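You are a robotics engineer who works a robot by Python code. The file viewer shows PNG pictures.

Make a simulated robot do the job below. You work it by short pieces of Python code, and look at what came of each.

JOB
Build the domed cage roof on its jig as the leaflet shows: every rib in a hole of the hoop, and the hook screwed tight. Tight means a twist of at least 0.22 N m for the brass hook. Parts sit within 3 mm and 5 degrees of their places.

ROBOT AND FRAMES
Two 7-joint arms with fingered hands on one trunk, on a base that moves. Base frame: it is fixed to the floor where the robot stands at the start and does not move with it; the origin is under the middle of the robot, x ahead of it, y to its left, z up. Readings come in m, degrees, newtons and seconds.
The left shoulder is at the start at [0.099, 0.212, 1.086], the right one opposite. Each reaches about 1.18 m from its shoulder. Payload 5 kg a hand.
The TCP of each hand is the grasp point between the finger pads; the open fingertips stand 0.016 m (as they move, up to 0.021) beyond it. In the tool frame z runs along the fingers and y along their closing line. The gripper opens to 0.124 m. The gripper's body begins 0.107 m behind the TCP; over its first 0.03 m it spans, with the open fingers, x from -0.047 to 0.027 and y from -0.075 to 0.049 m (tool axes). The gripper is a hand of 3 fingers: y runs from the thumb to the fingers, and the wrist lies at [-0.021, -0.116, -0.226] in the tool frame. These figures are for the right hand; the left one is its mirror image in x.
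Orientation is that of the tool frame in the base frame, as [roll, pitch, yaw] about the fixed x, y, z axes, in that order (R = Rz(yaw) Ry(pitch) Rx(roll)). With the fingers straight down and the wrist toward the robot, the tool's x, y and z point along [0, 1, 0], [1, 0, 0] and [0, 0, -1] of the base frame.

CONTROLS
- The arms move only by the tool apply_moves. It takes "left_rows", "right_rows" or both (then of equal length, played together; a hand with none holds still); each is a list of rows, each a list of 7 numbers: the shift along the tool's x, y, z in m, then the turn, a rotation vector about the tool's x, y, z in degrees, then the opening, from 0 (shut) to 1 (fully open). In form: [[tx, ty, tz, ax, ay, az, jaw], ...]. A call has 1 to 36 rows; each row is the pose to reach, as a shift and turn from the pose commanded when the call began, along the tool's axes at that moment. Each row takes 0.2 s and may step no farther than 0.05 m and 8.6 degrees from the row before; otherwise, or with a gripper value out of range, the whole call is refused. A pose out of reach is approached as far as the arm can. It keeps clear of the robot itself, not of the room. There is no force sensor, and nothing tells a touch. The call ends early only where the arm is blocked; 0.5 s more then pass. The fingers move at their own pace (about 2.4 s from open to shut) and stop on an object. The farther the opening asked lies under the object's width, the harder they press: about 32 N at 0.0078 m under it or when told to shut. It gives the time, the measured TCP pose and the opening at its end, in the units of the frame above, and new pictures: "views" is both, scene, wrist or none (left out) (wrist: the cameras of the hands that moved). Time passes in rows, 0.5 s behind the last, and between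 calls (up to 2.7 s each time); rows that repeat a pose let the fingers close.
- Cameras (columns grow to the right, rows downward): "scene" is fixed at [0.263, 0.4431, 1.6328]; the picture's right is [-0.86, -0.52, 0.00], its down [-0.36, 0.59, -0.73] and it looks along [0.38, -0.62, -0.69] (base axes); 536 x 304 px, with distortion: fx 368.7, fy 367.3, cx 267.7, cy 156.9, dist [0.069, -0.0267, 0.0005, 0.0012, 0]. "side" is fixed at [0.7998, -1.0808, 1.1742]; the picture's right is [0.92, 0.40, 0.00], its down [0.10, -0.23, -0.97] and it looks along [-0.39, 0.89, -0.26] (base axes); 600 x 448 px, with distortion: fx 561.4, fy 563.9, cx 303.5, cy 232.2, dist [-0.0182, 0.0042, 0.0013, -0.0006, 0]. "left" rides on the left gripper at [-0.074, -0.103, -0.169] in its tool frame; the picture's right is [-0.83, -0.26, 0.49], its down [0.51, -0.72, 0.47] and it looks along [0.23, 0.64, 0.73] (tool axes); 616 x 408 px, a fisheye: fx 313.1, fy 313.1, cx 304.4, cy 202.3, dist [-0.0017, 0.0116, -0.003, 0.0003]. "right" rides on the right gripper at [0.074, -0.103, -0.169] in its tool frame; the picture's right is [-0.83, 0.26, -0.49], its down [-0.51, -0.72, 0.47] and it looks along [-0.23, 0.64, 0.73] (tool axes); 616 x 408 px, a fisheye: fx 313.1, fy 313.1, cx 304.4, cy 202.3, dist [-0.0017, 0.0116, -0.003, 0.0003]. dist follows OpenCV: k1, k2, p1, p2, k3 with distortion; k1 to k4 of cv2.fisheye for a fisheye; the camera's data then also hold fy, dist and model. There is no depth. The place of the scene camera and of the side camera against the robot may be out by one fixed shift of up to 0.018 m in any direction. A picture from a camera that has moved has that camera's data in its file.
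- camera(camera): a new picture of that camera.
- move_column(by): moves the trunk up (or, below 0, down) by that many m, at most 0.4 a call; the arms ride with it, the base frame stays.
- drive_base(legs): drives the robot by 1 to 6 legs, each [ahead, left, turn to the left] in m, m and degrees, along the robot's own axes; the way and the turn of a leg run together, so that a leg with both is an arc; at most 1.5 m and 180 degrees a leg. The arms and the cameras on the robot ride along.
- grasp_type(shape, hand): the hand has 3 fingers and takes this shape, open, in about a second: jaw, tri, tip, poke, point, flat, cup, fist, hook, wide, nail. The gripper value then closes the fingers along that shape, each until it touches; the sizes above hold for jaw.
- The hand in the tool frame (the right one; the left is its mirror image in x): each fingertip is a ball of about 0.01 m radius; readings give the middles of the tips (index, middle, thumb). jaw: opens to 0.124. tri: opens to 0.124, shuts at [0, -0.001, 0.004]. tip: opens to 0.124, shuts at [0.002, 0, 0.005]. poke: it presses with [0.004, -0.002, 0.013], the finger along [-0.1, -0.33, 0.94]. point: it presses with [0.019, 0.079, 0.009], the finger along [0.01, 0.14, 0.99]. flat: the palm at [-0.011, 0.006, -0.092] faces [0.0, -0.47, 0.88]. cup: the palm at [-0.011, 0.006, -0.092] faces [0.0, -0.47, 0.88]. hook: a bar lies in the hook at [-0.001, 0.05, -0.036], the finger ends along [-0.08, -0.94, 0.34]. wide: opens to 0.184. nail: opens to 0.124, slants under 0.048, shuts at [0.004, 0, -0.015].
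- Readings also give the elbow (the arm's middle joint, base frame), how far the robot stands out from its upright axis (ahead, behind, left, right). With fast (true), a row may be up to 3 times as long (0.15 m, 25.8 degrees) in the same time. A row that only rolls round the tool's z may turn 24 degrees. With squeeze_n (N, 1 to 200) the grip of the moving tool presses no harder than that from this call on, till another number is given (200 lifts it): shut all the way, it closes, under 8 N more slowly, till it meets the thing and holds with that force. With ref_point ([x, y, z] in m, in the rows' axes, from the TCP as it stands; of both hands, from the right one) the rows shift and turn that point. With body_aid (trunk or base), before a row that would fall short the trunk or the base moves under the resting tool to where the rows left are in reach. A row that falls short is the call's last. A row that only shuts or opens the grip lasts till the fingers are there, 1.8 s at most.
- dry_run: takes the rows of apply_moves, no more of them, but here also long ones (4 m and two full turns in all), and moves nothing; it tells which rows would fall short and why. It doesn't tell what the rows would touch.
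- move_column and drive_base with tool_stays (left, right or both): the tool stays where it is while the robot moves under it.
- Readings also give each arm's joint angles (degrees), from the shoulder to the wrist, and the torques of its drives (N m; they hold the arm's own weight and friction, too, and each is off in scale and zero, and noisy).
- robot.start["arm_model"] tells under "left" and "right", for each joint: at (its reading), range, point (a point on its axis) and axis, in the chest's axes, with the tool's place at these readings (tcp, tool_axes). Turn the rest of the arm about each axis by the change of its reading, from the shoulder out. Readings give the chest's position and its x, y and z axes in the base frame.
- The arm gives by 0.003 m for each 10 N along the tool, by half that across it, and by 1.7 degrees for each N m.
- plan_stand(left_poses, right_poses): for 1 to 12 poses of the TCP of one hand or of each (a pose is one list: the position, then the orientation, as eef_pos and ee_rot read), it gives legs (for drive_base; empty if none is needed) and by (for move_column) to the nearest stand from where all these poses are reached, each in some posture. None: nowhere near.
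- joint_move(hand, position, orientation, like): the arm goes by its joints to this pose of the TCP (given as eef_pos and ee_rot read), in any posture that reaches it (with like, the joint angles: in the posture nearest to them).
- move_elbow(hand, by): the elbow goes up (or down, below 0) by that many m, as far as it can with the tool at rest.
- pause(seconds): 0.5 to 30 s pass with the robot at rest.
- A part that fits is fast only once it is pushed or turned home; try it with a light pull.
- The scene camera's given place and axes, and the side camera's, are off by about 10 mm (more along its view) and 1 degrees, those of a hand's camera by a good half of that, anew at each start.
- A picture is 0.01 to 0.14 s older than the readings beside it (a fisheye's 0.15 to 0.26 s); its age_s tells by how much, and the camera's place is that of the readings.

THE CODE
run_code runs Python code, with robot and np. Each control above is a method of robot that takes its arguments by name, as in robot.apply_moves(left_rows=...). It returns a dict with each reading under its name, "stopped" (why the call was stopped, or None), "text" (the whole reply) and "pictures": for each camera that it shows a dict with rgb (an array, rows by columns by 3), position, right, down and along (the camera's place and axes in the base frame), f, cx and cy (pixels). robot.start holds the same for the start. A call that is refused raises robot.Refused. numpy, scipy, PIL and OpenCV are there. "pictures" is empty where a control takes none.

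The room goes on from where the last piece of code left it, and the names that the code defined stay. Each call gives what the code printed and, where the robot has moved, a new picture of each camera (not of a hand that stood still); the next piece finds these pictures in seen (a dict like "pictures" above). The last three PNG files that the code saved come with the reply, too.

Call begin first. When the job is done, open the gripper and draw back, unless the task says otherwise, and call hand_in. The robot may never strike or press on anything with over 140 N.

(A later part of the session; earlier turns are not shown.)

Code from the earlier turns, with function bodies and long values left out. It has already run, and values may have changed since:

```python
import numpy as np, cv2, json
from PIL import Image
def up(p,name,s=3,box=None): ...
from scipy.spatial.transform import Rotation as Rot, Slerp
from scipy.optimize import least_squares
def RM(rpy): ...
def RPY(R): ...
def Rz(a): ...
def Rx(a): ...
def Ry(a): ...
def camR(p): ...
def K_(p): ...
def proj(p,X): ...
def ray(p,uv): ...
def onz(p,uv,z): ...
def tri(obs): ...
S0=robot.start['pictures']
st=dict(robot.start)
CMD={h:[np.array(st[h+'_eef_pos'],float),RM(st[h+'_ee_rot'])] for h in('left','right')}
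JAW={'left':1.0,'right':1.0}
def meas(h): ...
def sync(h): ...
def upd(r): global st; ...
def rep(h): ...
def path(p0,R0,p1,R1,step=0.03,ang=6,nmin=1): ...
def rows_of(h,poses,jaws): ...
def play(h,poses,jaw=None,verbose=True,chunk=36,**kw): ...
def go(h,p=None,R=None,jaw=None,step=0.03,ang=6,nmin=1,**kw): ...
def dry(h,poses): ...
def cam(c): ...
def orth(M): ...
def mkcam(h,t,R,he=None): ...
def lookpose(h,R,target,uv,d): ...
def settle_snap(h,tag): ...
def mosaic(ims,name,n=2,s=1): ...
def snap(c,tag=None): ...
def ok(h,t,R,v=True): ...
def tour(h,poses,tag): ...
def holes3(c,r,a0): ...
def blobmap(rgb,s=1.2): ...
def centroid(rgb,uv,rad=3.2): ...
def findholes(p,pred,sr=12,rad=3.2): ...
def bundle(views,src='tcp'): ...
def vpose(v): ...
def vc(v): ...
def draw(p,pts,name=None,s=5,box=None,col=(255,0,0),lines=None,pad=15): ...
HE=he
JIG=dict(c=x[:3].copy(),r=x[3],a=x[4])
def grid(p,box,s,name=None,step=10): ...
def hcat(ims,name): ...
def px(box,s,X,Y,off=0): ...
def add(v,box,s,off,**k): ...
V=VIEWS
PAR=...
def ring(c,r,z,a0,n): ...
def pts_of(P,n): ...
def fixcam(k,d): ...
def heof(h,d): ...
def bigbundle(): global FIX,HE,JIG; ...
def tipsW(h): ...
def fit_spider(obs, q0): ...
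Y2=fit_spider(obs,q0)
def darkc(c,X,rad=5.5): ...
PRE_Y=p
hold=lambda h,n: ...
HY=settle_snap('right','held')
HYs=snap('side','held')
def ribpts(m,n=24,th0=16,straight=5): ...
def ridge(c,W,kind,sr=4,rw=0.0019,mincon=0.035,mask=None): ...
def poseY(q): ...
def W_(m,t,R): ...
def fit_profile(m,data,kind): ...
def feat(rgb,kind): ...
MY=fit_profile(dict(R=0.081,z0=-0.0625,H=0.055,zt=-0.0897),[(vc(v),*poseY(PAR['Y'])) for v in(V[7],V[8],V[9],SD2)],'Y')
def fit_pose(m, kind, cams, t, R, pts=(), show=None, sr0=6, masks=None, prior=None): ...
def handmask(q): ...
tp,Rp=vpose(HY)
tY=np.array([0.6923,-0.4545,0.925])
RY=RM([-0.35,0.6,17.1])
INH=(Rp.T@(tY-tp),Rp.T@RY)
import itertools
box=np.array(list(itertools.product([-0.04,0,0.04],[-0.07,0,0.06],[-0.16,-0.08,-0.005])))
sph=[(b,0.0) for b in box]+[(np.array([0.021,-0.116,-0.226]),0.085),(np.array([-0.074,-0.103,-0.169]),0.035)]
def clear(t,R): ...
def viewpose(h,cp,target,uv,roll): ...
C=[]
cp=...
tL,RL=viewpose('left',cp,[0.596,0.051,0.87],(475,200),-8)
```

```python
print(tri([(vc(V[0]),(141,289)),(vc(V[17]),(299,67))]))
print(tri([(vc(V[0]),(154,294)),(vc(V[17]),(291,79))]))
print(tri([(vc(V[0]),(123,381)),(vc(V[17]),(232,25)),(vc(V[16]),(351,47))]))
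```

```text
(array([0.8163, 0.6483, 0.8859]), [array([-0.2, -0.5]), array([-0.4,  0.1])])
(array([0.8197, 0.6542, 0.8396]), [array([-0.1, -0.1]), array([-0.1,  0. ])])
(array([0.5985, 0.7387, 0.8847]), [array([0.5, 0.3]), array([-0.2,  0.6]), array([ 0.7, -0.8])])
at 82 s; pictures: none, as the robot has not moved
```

```python
JAW['left']=1.0
for f_ in(0.5,0.0):
    go('left',tL+f_*np.array([0,0.06,0.12]),RL,step=0.015)
    if st['left_elbow'][2]<1.04: break
p=settle_snap('left','jig')
p['holes'],b=findholes(p,proj(vc(p),holes3(JIG['c'],JIG['r'],JIG['a'])),sr=5,rad=3.0); print(len(p['holes']),b)
axis=np.array([[*JIG['c'][:2],z] for z in(PAR['post'][0],PAR['rodtop'][0])])
draw(vc(p),np.r_[holes3(JIG['c'],JIG['r'],JIG['a']),axis],'a.png',s=6,pad=25)
```

```text
left t 83.3 pos [0.6273 0.266  0.9377] rot [153.7, 27.6, 54.7] gap 0.0 err mm [-1.1  1.6 -1. ] deg [-0.1 -0.1  0.2] stopped None
    q [109.6, 89.2, -80.1, 125.7, 116.4, -22.1, -2.5] tau [15.46, 10.43, 15.86, 0.37, -0.4, 1.79, 0.27] elbow [0.1366, 0.6916, 1.1006]
left t 84.7 pos [0.6274 0.2351 0.8773] rot [153.6, 27.5, 54.6] gap 0.0 err mm [-1.   0.7 -1.4] deg [-0.1 -0.2  0.1] stopped None
    q [104.6, 85.7, -82.9, 126.5, 106.0, -15.0, 2.9] tau [16.67, 13.02, 15.91, 2.18, -0.6, 1.83, 0.29] elbow [0.159, 0.688, 1.0824]
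11 (np.float64(7.485346857015886), np.float64(-1.0), np.float64(1.0))
at 85 s; pictures: scene, left, side, a.png
```

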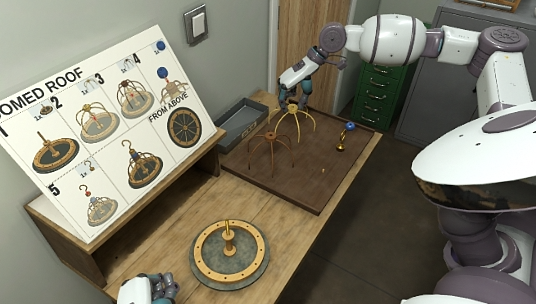

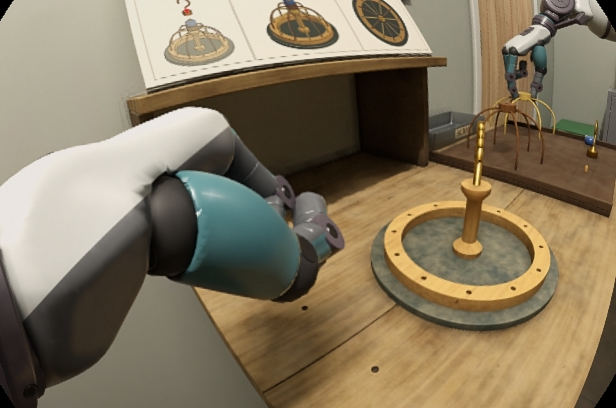

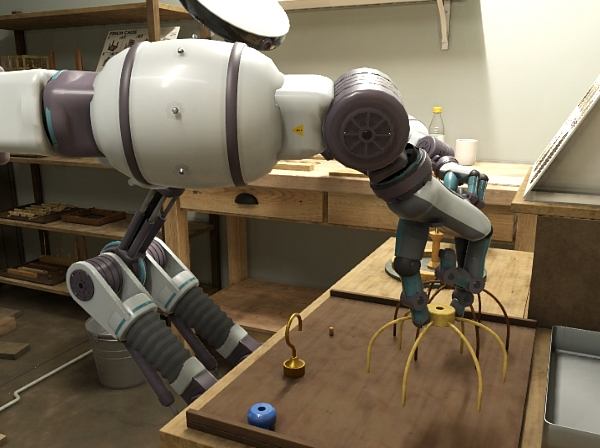

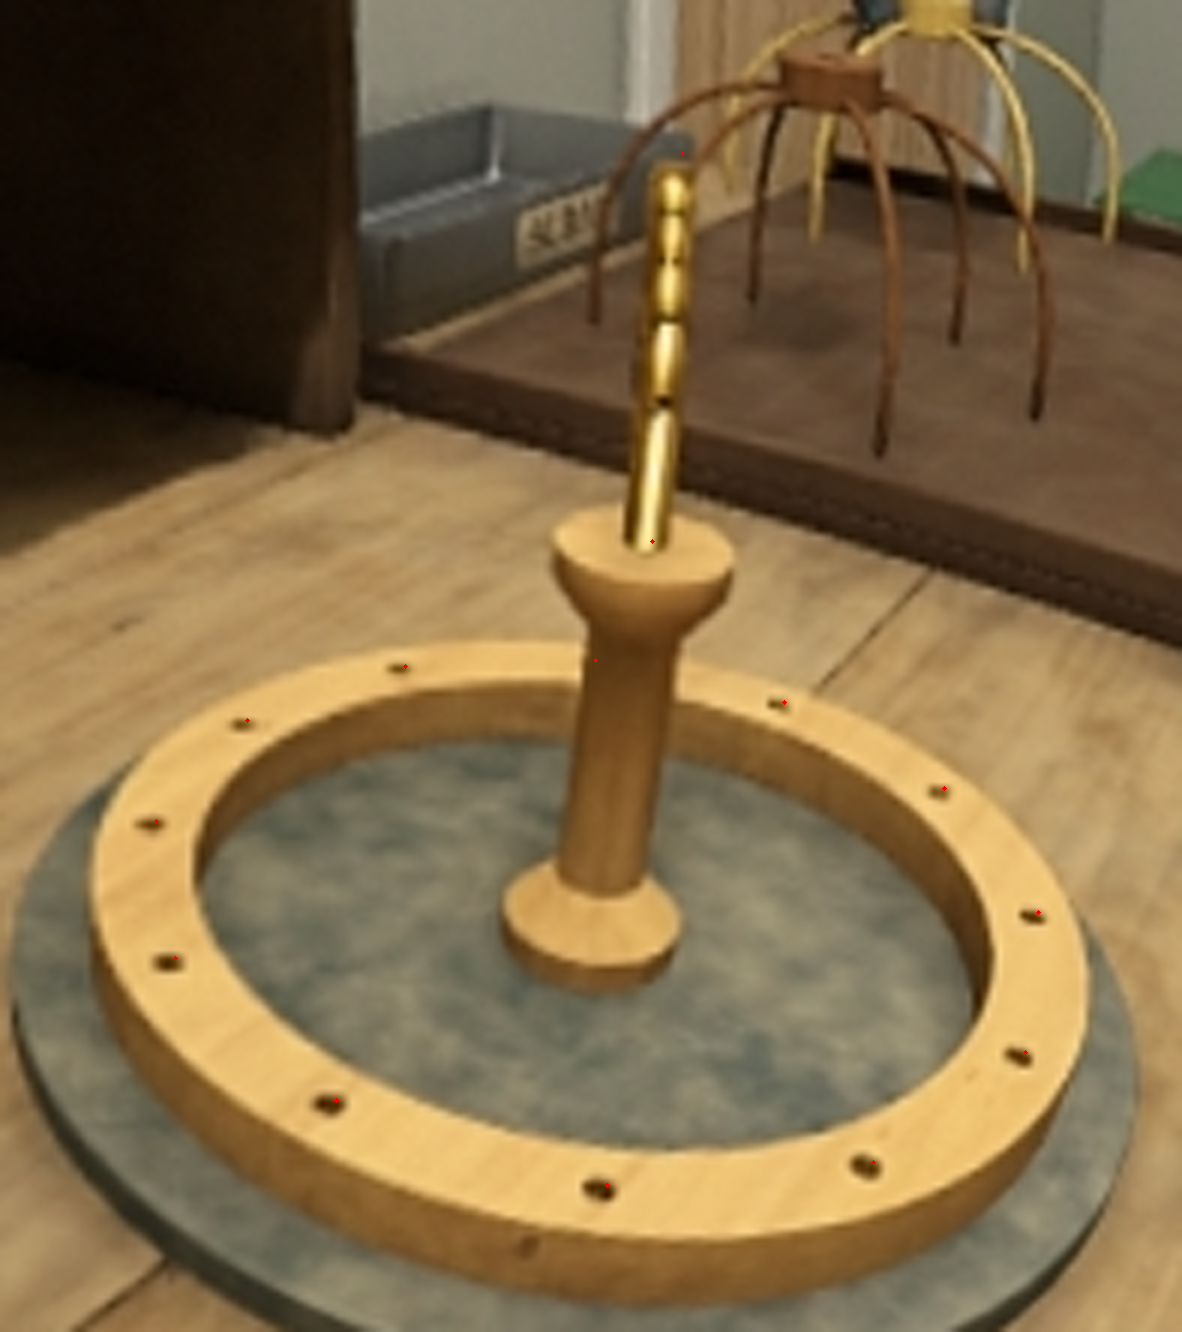

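```python
LV=p
_,bx=draw(vc(p),np.r_[holes3(JIG['c'],JIG['r'],JIG['a']),axis],None,s=6,pad=25)
add(LV,bx,6,0,rodtop=(675,168),post=(645,547))
bigbundle()
```

```text
cost 79.86586182707372 606
jig [ 0.5958  0.0509  0.8234  0.0811 -1.3354] sd [0.0004 0.0004 0.0008 0.0002 0.0945]
Y [ 0.668  -0.5185  0.8988  0.0809  0.8092 12.3462] sd [0.0006 0.0005 0.0014 0.0003 0.0014 0.1825]
B [ 0.6841 -0.2987  0.9151  0.0812  0.8092  5.7057] sd [0.0005 0.0006 0.0012 0.0003 0.0012 0.1936]
bead [ 0.5254 -0.5907  0.8287] sd [0.0007 0.0006 0.0015]
peg [ 0.5129 -0.34    0.8207] sd [0.0006 0.0007 0.0013]
hookrim [ 0.5099 -0.4698  0.8225] sd [0.0006 0.0006 0.0015]
rodtop [0.9447] sd [0.001]
post [0.8841] sd [0.0009]
left [ 0.0035  0.0043  0.0055  0.0072 -0.0011  0.007 ] sd [0.0006 0.0006 0.0013 0.0014 0.0016 0.0015]
right [ 0.0025 -0.0099 -0.0018 -0.0019  0.0104 -0.0062] sd [0.0006 0.0006 0.0013 0.0014 0.0014 0.0013]
scene [-0.0126  0.0124  0.0168 -0.0026  0.0179  0.0005] sd [0.004  0.0024 0.0045 0.0032 0.0046 0.0017]
side [-0.0054 -0.0024  0.0019  0.0028  0.0078  0.0002] sd [0.0017 0.0017 0.0023 0.0017 0.0023 0.0013]
at 85 s; pictures: none, as the robot has not moved
```

```python
def tool_for(tw,Rw,inh): 
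    R=Rw@inh[1].T; return np.array(tw)-R@inh[0],R
# in-hand pose again with the refreshed camera mount
c=vc(HY); u,_=darkc(c,tY)
t2,R2=fit_pose(MY,'Y',[c,vc(HYs)],tY,RY,pts=[(0,np.zeros(3),u,4)],masks=[handmask,None])
c0=vc(PRE_Y); u0,_=darkc(c0,Y2[:3]); fit_pose(MY,'Y',[c0],Y2[:3],Rz(Y2[5]),pts=[(0,np.zeros(3),u0,4)],masks=[handmask])
R2=Rx(0.15)@R2
INH=(Rp.T@(t2-tp),Rp.T@R2); print(INH[0])
aY=JIG['a']+30
for z in(1.06,0.97,0.90):
    t,R=tool_for([*JIG['c'][:2],z],Rz(aY),INH); print(t,RPY(R),ok('right',t,R))
```

```text
pose [ 0.6922 -0.4547  0.9247] [-0.53  0.61 17.09] n [90, 87] rms 0.39 off [0.4 0.5] sd [0.25 0.09 0.26] [0.1  0.18 0.08]
pose [ 0.6917 -0.4545  0.8997] [-0.27 -0.08 14.18] n [86] rms 0.31 off [] sd [0.29 0.09 0.31] [0.1  0.25 0.09]
[ 0.0003 -0.0002 -0.0042]
[0.5962 0.051  1.0558] [179.4798   0.0115 145.6748] True
[0.5962 0.051  0.9658] [179.4798   0.0115 145.6748] True
[0.5962 0.051  0.8958] [179.4798   0.0115 145.6748] True
at 85 s; pictures: scene, side
```

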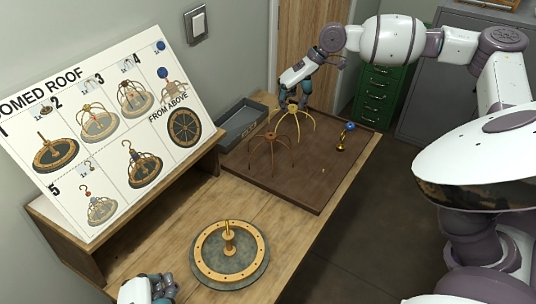

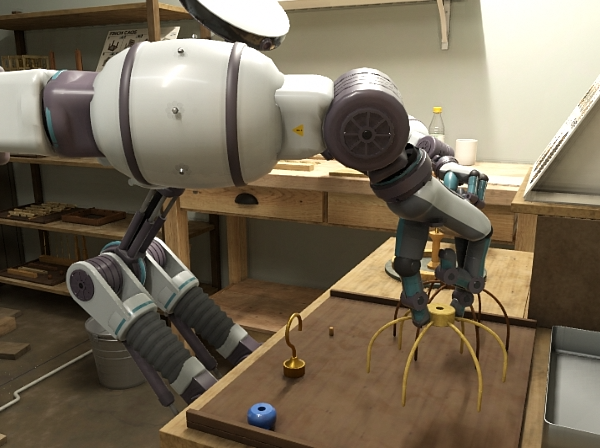

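```python
t,R=tool_for([*JIG['c'][:2],1.06],Rz(aY),INH)
go('right',[CMD['right'][0][0],CMD['right'][0][1],1.056],step=0.015,verbose=False)
go('right',[0.60,-0.33,1.056],R,step=0.02,verbose=False)
go('right',t,R,step=0.02)
t,R=tool_for([*JIG['c'][:2],0.973],Rz(aY),INH)
go('right',t,R,step=0.01)
def look(tag='ins'):
    upd(robot.pause(seconds=0.5)); return snap('right',tag),snap('left',tag)
def jigcam(v,rad=3.0,minn=5,verbose=True):
    # camera pose from the hoop holes, with the arm's readings as prior
    c=vc(v); H=holes3(JIG['c'],JIG['r'],JIG['a']); hs,b=findholes(v,proj(c,H),sr=3,rad=rad)
    t,R=vpose(v); idx=list(hs)
    if len(idx)<minn: print('few holes',len(idx)); return c
    def f(d):
        cc=mkcam(v['cam'],t+d[:3],Rot.from_rotvec(d[3:]).as_matrix()@R)
        return np.r_[((proj(cc,H[idx])-np.array([hs[i] for i in idx]))/0.15).ravel(),d[:3]/0.0006,d[3:]/np.radians(0.12)]
    s=least_squares(f,np.zeros(6),loss='cauchy',f_scale=2.5,x_scale=1e-3); d=s.x
    v['pose']=(t+d[:3],Rot.from_rotvec(d[3:]).as_matrix()@R)
    if verbose: print(v['cam'],'holes',len(idx),'med res px',np.round(np.median(np.abs(s.fun[:-6]))*0.15,2),'d',(d[:3]*1000).round(2),np.degrees(d[3:]).round(2),'vs cmd',((v['pose'][0]-v['cmd'][0])*1000).round(2))
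    return vc(v)
pr,pl=look(); cr,cl=jigcam(pr),jigcam(pl)
def held(v,inh): t,R=v['pose']; return t+R@inh[0],R@inh[1]
tw,Rw=held(pr,INH); print('expected',tw,RPY(Rw))
def showfit(m,tw,Rw,cams,name,s=5):
    P_=np.r_[W_(m,tw,Rw)[:,::3].reshape(-1,3),ring([0,0],m['R'],m['zt'],0,6)@Rw.T+tw,[tw],holes3(JIG['c'],JIG['r'],JIG['a']),[[*JIG['c'][:2],PAR['rodtop'][0]]]]
    hcat([draw(c,P_,s=s,pad=10)[0] for c in cams],name)
showfit(MY,tw,Rw,[cr,cl],'a.png',4)
```

```text
right t 94.3 pos [0.5959 0.0517 1.0565] rot [179.6, 0.1, 145.6] gap 0.0285 err mm [-0.3  0.7  0.7] deg [-0.1 -0.  -0.1] stopped None
    q [-10.9, 144.2, 64.7, 122.1, 104.1, -40.9, 28.3] tau [33.44, 4.22, 13.82, -7.01, -0.5, 1.1, -0.05] elbow [0.4, -0.4641, 1.3719]
right t 96.4 pos [0.5966 0.0516 0.9684] rot [179.6, -0.2, 145.5] gap 0.0285 err mm [ 0.4  0.6 -0.4] deg [ 0.   0.2 -0.2] stopped None
    q [-21.7, 143.2, 65.7, 125.6, 87.0, -40.3, 37.9] tau [36.67, 2.86, 15.46, -4.25, -0.42, 0.96, -0.11] elbow [0.4395, -0.4723, 1.3109]
right holes 10 med res px 0.07 d [-0.48  0.08 -0.45] [0.04 0.04 0.04] vs cmd [-0.66  0.01 -0.18]
left holes 11 med res px 0.09 d [-0.03  0.76  0.11] [-0.01  0.05 -0.05] vs cmd [-1.06  0.94 -0.94]
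expected [0.5951 0.0509 0.9728] [ 0.0753 -0.0239 28.6012]
at 97 s; pictures: scene, right, side, a.png
```

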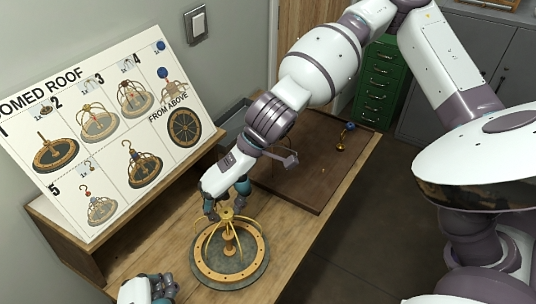

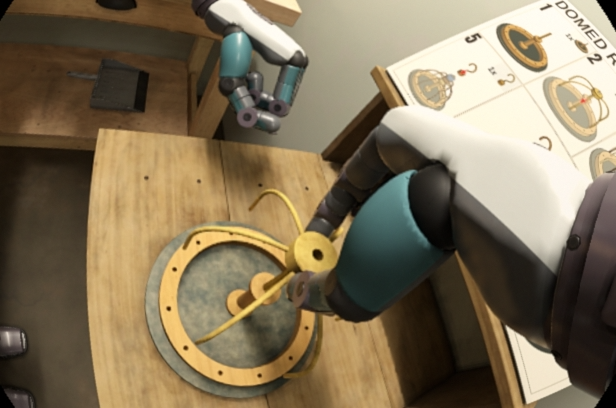

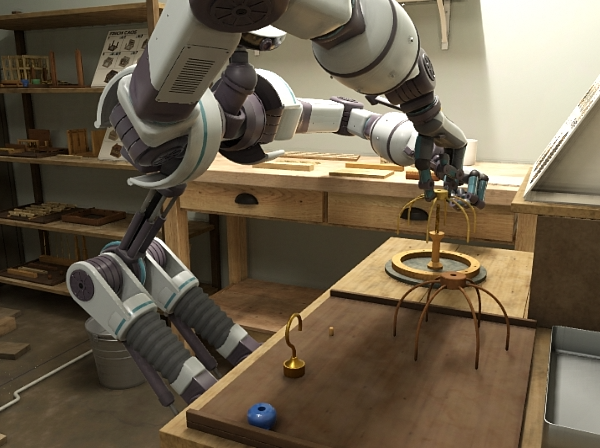

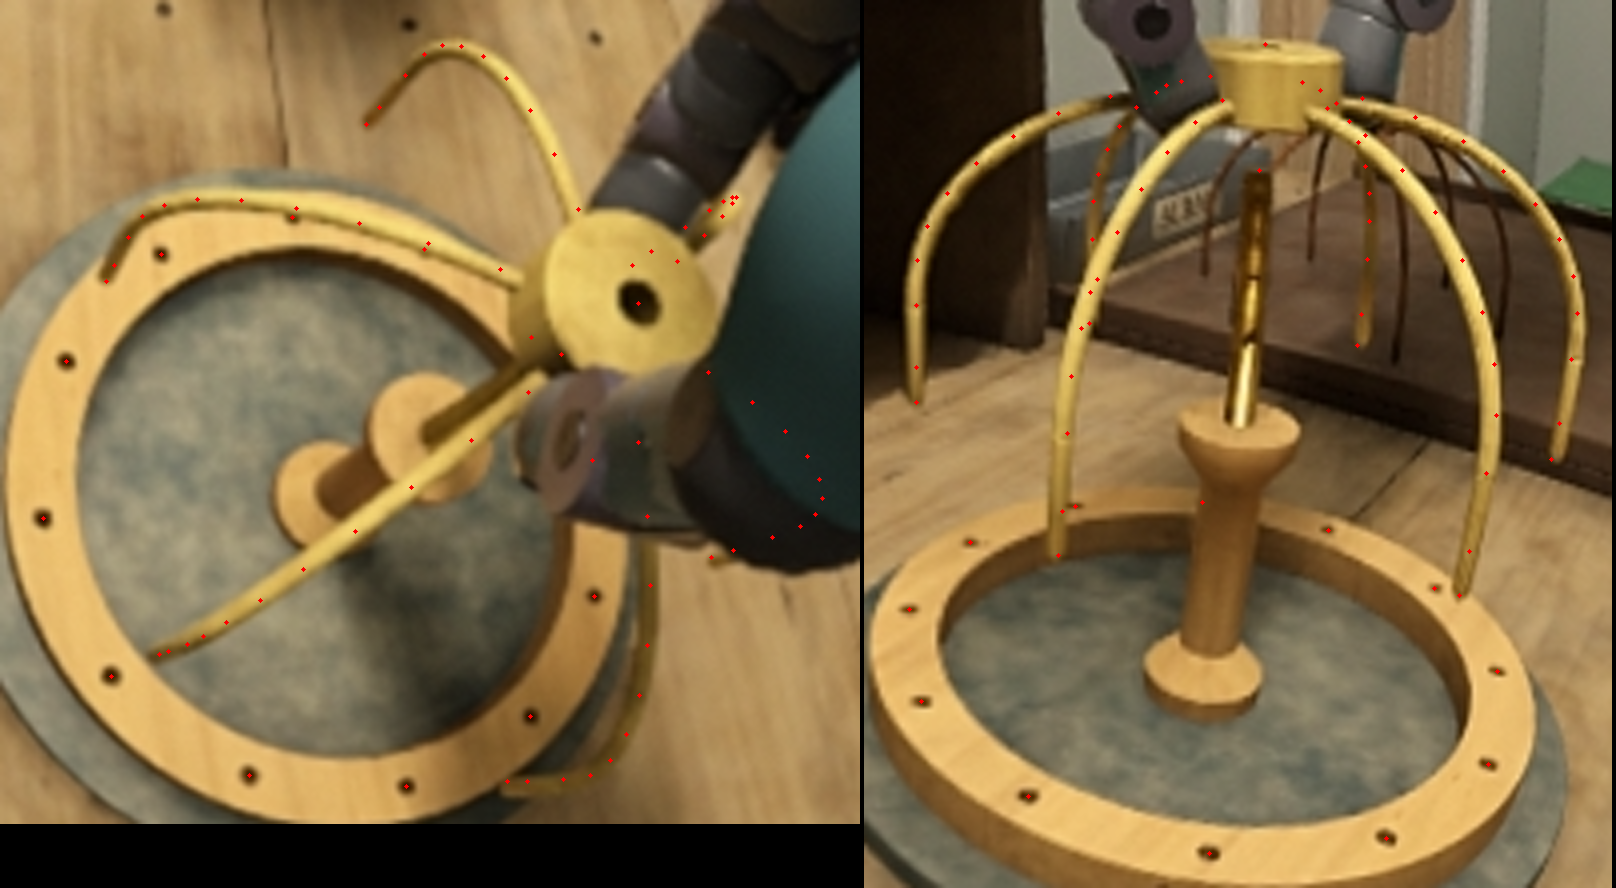

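```python
import inspect
def fit2(m,kind,cams,t,R,pts=(),masks=None,sr0=3,v=True):
    for it in range(3):
        ms=[ridge(c,W_(m,t,R),kind,sr=[sr0,2,2][it],mask=None if masks is None else masks[j],rw=0.0021 if kind=='Y' else 0.0018,mincon=0.02) for j,c in enumerate(cams)]
        M0=ribpts(m)
        def f(x):
            t1=t+x[:3]; R1=Rot.from_rotvec(x[3:6]).as_matrix()@R; res=[]
            for j,(c,M) in enumerate(zip(cams,ms)):
                if M:
                    q=proj(c,np.array([M0[k,i] for k,i,*_ in M])@R1.T+t1)
                    res.append(((q-np.array([a[2] for a in M]))*np.array([a[3] for a in M])).sum(1))
                for jj,X,uv,w in pts:
                    if jj==j: res.append(w*(proj(c,R1@X+t1)[0]-uv))
            return np.concatenate(res)
        s=least_squares(f,np.zeros(6),loss='soft_l1',f_scale=0.4,x_scale='jac')
        t=t+s.x[:3]; R=Rot.from_rotvec(s.x[3:6]).as_matrix()@R
    if v: print('fit: off axis mm',((t[:2]-JIG['c'][:2])*1000).round(2),'z',t[2].round(4),'rpy',RPY(R).round(2),'n',[len(M) for M in ms],'rms',s.fun.std().round(2))
    return t,R
u,_=darkc(cr,tw)
ta,Ra=fit2(MY,'Y',[cr],tw,Rw,pts=[(0,np.zeros(3),u,4)],masks=[handmask])
tb,Rb=fit2(MY,'Y',[cl],tw,Rw)
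tc,Rc=fit2(MY,'Y',[cr,cl],tw,Rw,pts=[(0,np.zeros(3),u,4)],masks=[handmask,None])
def circ(t,R,r,z,n=60): return ring([0,0],r,z,0,n)[list(range(n))+[0]]@R.T+t
rod=lambda z:circ(np.array([*JIG['c'][:2],0]),np.eye(3),0.003,z)
a=draw(cl,[tc,tc-[0,0,0.045]],s=12,pad=25,lines=[circ(tc,Rc,0.016,0),circ(tc,Rc,0.016,-0.016),rod(PAR['rodtop'][0]),rod(0.93)])[0]
b=draw(cr,[tc,tc-[0,0,0.045]],s=10,pad=28,lines=[circ(tc,Rc,0.016,0),circ(tc,Rc,0.016,-0.016),circ(tc,Rc,0.0037,0),rod(PAR['rodtop'][0]),rod(0.92)])[0]
hcat([a,b],'a.png')
```

```text
fit: off axis mm [-1.65 -0.24] z 0.9744 rpy [ 0.6   1.22 28.07] n [62] rms 0.56
fit: off axis mm [-0.3   1.04] z 0.9723 rpy [-0.13  0.59 28.01] n [118] rms 0.72
fit: off axis mm [0.06 0.53] z 0.9721 rpy [ 0.48  0.65 28.06] n [64, 117] rms 0.7
at 97 s; pictures: a.png
```

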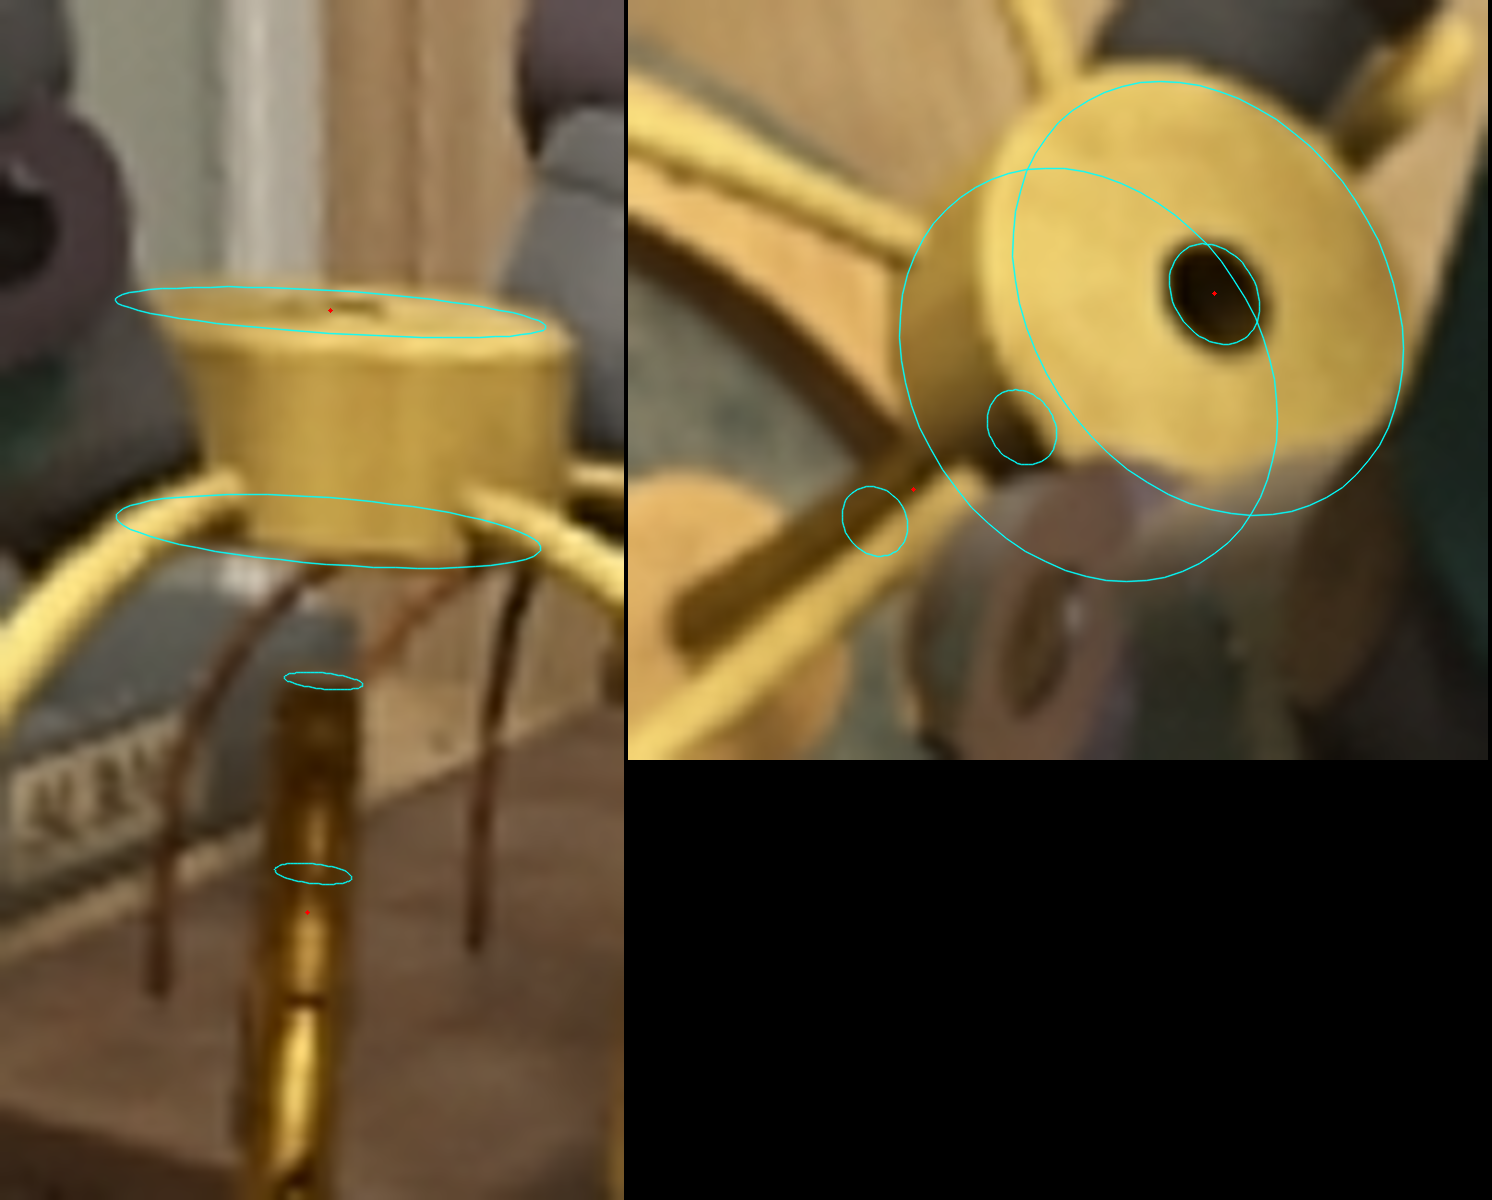

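```python
MY['R']=0.0809
U0=u.copy()
go('right',CMD['right'][0]+[0.0005,0.0002,-0.008],step=0.003,verbose=False)
ims=[]
def crops(pr,pl,rb=(170,170,360,390),lb=(385,70,575,320),s=3):
    return grid(pr,rb,s),grid(pl,lb,s)
for dz in(-0.004,-0.004,-0.004):
    go('right',CMD['right'][0]+[0,0,dz],step=0.001)
    pr,pl=look(); u,_=centroid(pr['rgb'],U0,5.5); print('bore shift px',None if u is None else u-U0)
    ims.append(grid(pl,(440,80,530,170),6))
    if u is None or np.linalg.norm(u-U0)>1.2: break
hcat(ims,'a.png'); hcat(crops(pr,pl,s=4),'b.png')
```

```text
right t 99.0 pos [0.5968 0.0517 0.957 ] rot [179.3, -0.1, 145.5] gap 0.0285 err mm [0.1 0.5 0.2] deg [ 0.2 -0.  -0.2] stopped None
    q [-22.4, 143.5, 64.9, 125.8, 85.0, -39.6, 39.1] tau [35.13, 3.06, 14.42, -4.17, -0.66, 0.94, 0.06] elbow [0.4442, -0.4679, 1.3059]
bore shift px [ 0.0068 -0.0063]
right t 100.6 pos [0.5966 0.0514 0.9535] rot [179.3, -0.1, 145.5] gap 0.0285 err mm [-0.1  0.2  0.7] deg [ 0.2 -0.  -0.2] stopped None
    q [-22.7, 143.6, 64.6, 125.9, 84.4, -39.4, 39.4] tau [35.74, 3.1, 14.74, -3.39, -0.69, 0.92, -0.04] elbow [0.4436, -0.4694, 1.302]
bore shift px [-0.0064  0.002 ]
right t 102.2 pos [0.5965 0.051  0.949 ] rot [179.4, -0.1, 145.5] gap 0.0285 err mm [-0.2 -0.2  0.2] deg [ 0.1  0.  -0.2] stopped None
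    q [-22.8, 143.5, 64.8, 126.0, 84.1, -39.5, 39.7] tau [36.34, 3.56, 15.75, -4.35, -0.53, 0.71, -0.15] elbow [0.4452, -0.4702, 1.2998]
bore shift px [-0.032  -0.0686]
at 103 s; pictures: scene, right, side, a.png, b.png
```

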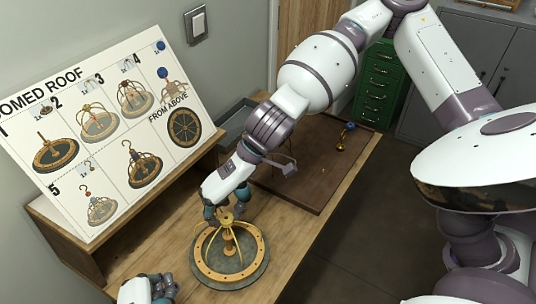

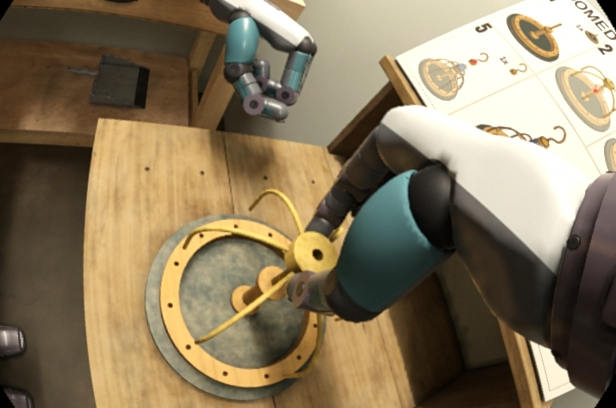

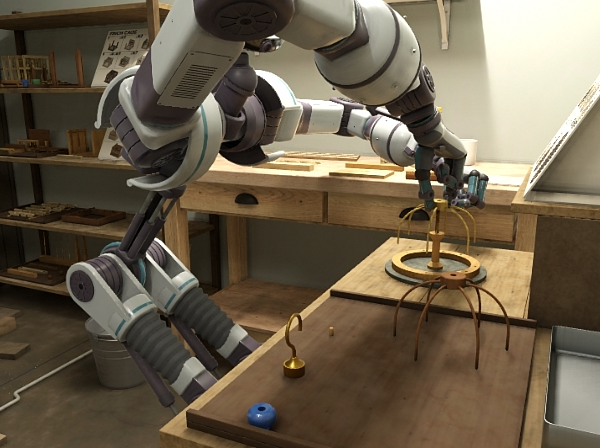

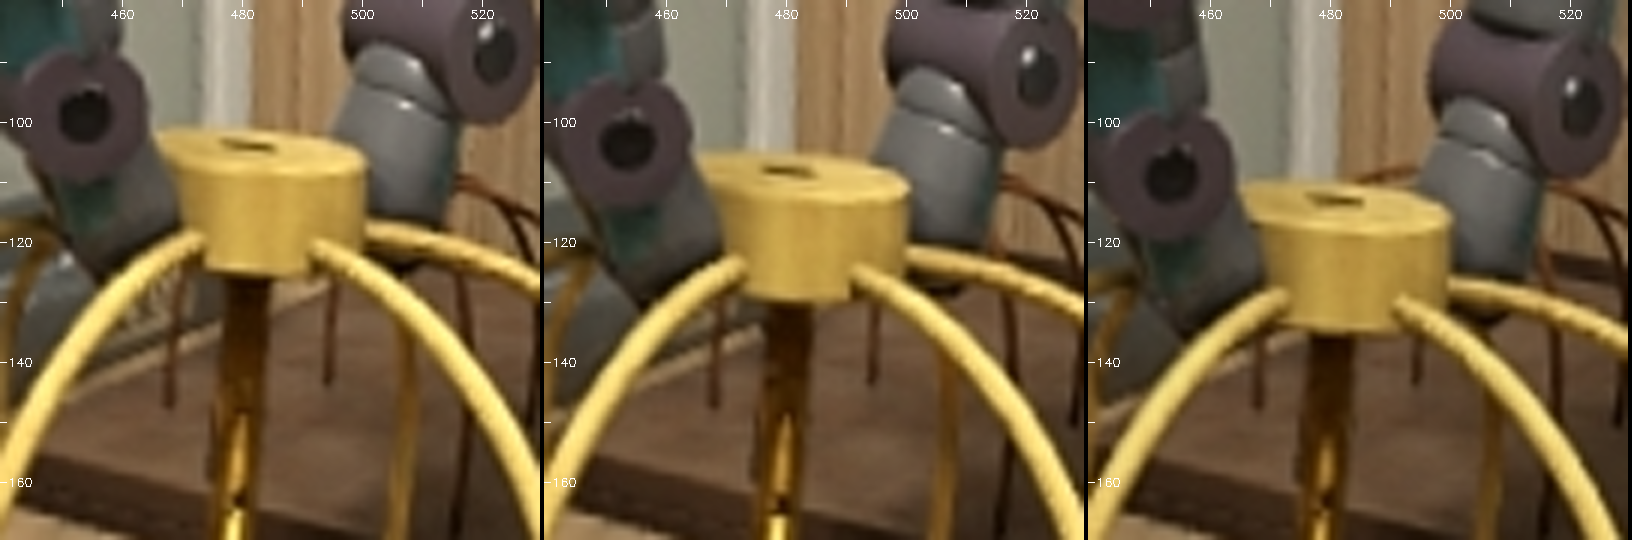

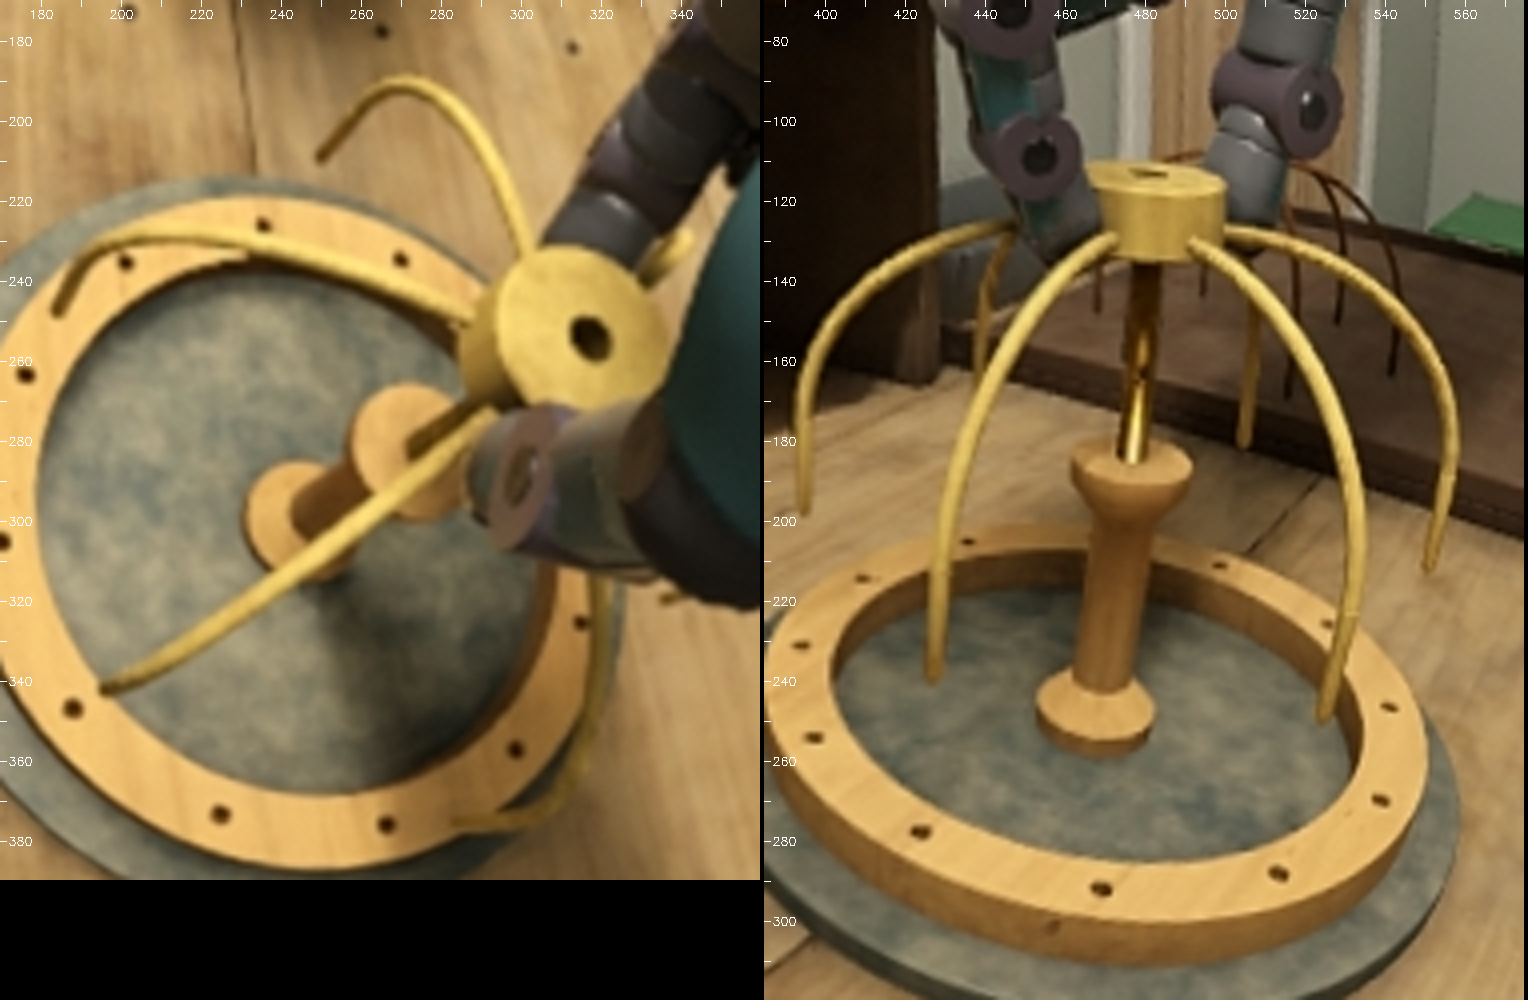

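```python
cr,cl=jigcam(pr),jigcam(pl); sd=snap('side'); sc=snap('scene')
tp,Rp=pr['pose']
axl=[np.array([tp+Rp@[0.0003,0,-z] for z in np.linspace(0,0.049,5)])]
pts=np.r_[axl[0],np.array(st['right_fingertips'])@Rp.T+tp]
a=draw(cl,pts,s=7,box=(420,0,560,140),lines=axl)[0]
b=draw(vc(sd),pts,s=10,box=(405,130,485,225),lines=axl)[0]
hcat([a,b],'a.png')
v=HYs; tp,Rp=vpose(HY); axl=[np.array([tp+Rp@[0.0003,0,-z] for z in np.linspace(0,0.049,5)])]
draw(vc(v),np.r_[axl[0],np.array(st['right_fingertips'])@Rp.T+tp],'b.png',s=9,box=(385,220,505,335),lines=axl)
```

```text
right holes 10 med res px 0.09 d [ 0.03  0.06 -0.59] [ 0.06 -0.02  0.06] vs cmd [-0.02  0.08 -0.76]
left holes 10 med res px 0.06 d [0.09 0.83 0.07] [-0.03  0.04 -0.06] vs cmd [-0.99  1.01 -0.97]
at 103 s; pictures: a.png, b.png
```

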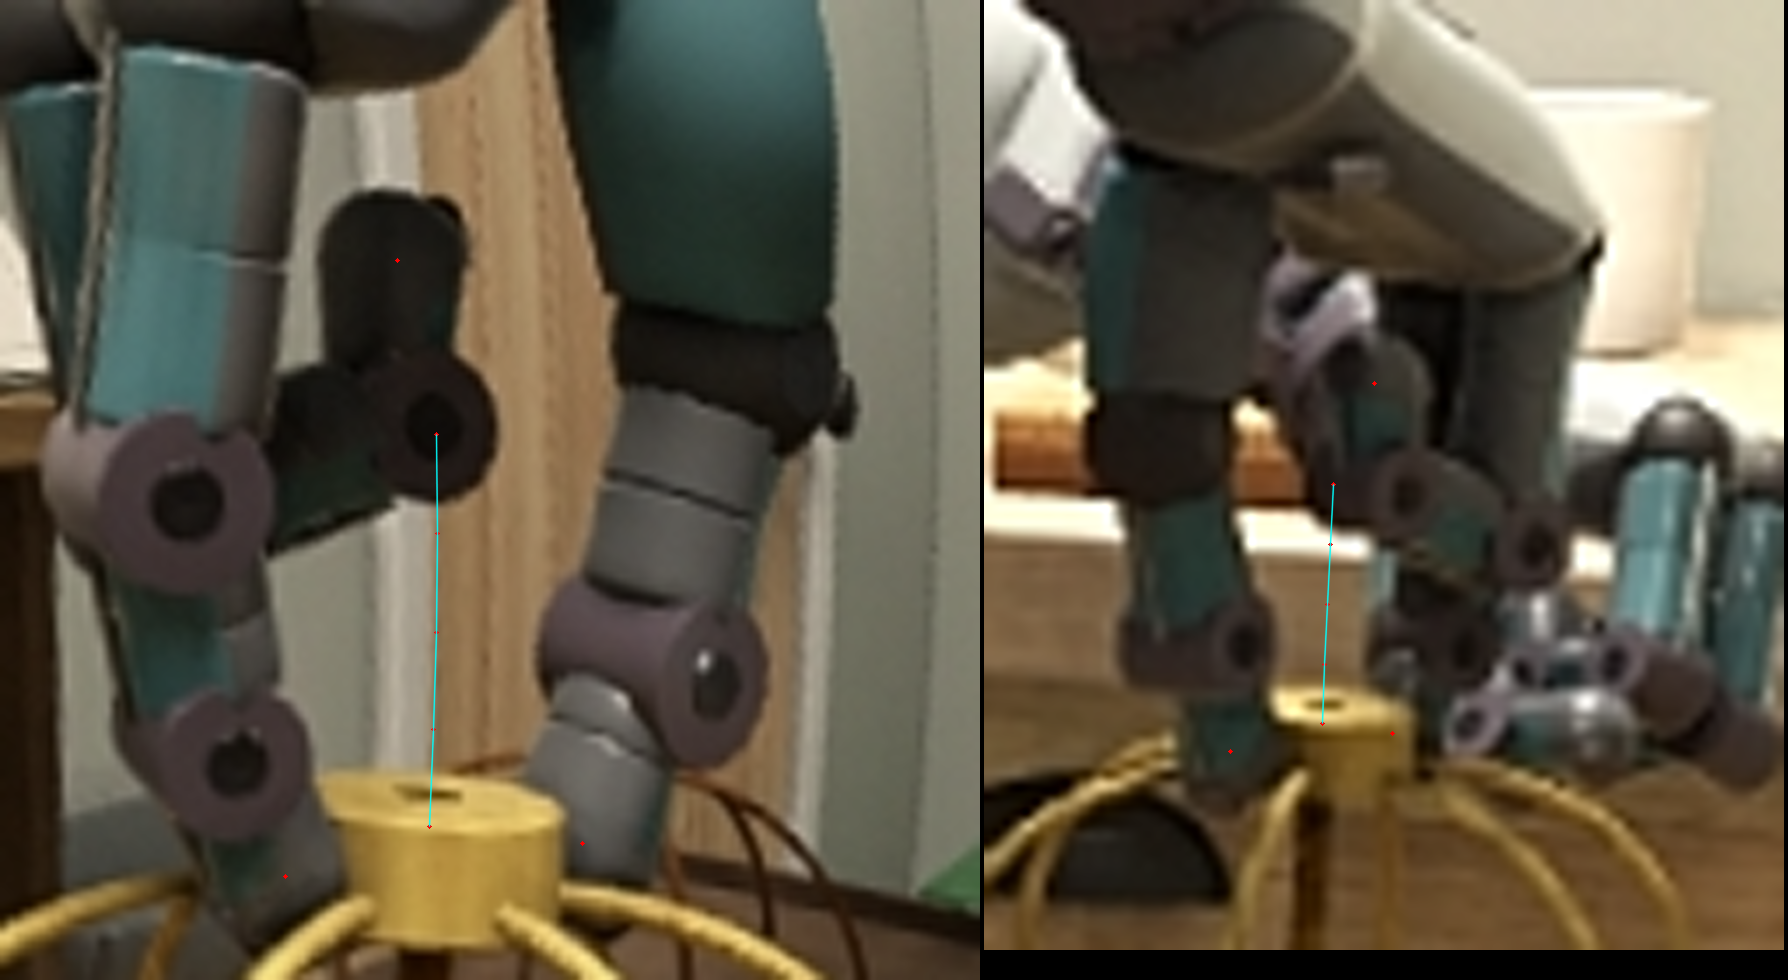

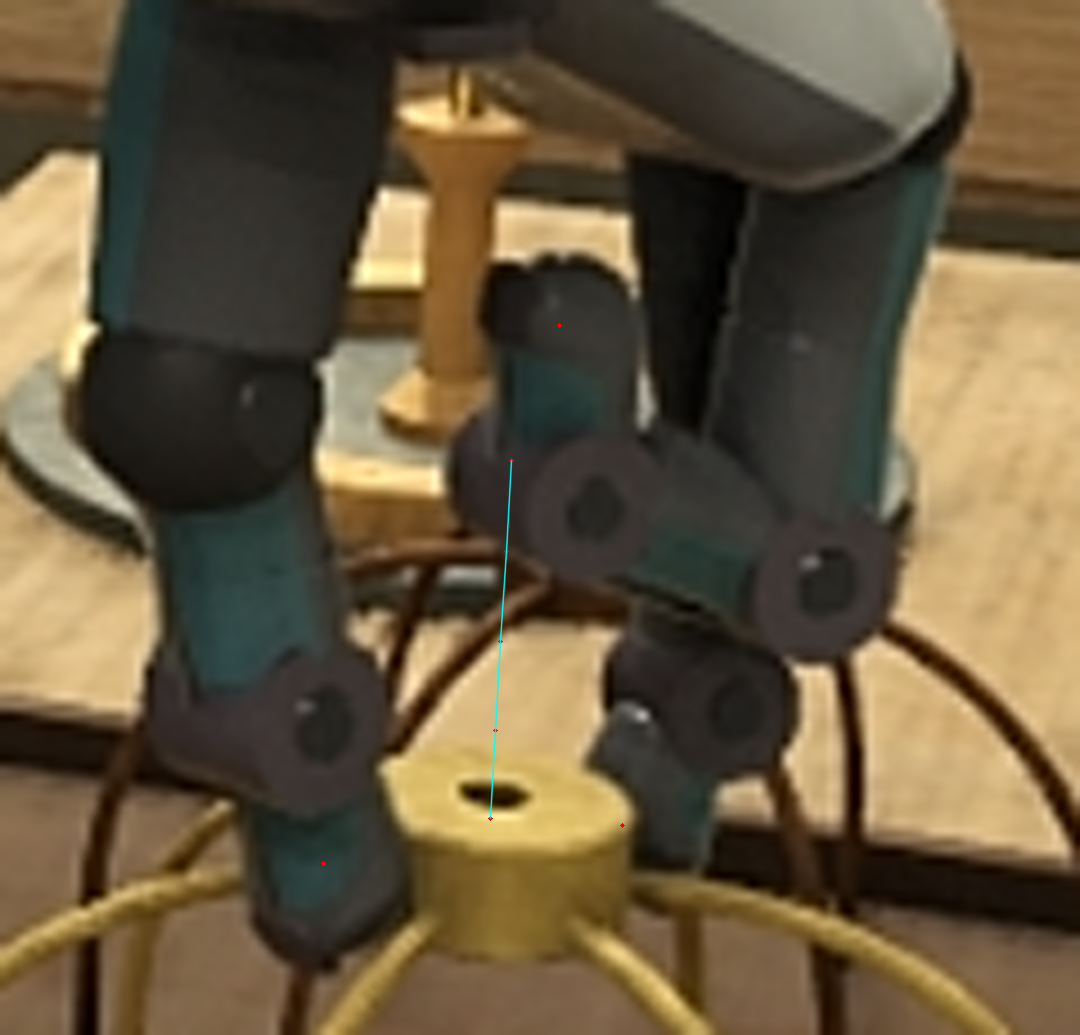

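```python
go('right',[*CMD['right'][0][:2],0.9125],step=0.003)
pr,pl=look(); cr,cl=jigcam(pr),jigcam(pl)
tw,Rw=held(pr,INH); print(tw,RPY(Rw))
def tipzoom(cams,ks,name,z=None,s=14,n=11,extra=None):
    H=holes3(JIG['c'],JIG['r'],JIG['a']); rows=[]
    for c in cams:
        row=[]
        for k in ks:
            q=proj(c,H[k]+[0,0,0.003])[0]; bx=(int(q[0])-n,int(q[1])-n,int(q[0])+n,int(q[1])+n)
            if bx[0]<0 or bx[1]<0 or bx[2]>c['rgb'].shape[1] or bx[3]>c['rgb'].shape[0]: row.append(np.zeros((2*n*s,2*n*s+3,3),np.uint8)); continue
            im=draw(c,[H[k]] if extra is None else np.r_[[H[k]],extra],s=s,box=bx,lines=[np.array([H[k],H[k]+[0,0,0.006],H[k]+[0,0,0.012],H[k]+[0,0,0.02]])])[0]
            cv2.putText(im,str(k),(5,20),cv2.FONT_HERSHEY_SIMPLEX,0.7,(255,255,255),2); row.append(np.pad(im,((0,0),(0,3),(0,0))))
        rows.append(np.hstack(row))
    Image.fromarray(np.vstack(rows)).save(name)
tipzoom([cr,cl],[1,3,5,7,9,11],'a.png',s=13)
hcat(crops(pr,pl,rb=(160,170,360,390),s=4),'b.png')
```

```text
right t 105.6 pos [0.5955 0.0513 0.9128] rot [179.4, -0.1, 145.5] gap 0.0281 err mm [-1.2  0.1  0.3] deg [ 0.1  0.  -0.2] stopped None
    q [-28.7, 143.0, 66.1, 126.6, 77.0, -40.8, 42.5] tau [36.82, 2.53, 15.45, -3.1, -0.82, 0.89, -0.12] elbow [0.4639, -0.473, 1.2667]
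right holes 9 med res px 0.12 d [ 0.13 -0.14 -0.88] [-0.03 -0.1   0.05] vs cmd [-0.59 -0.01 -0.06]
left holes 11 med res px 0.24 d [ 0.38  0.69 -0.03] [ 0.14  0.25 -0.16] vs cmd [-0.7   0.88 -1.08]
[0.5957 0.0511 0.9167] [-0.0156 -0.1055 28.5768]
at 106 s; pictures: scene, right, side, a.png, b.png
```

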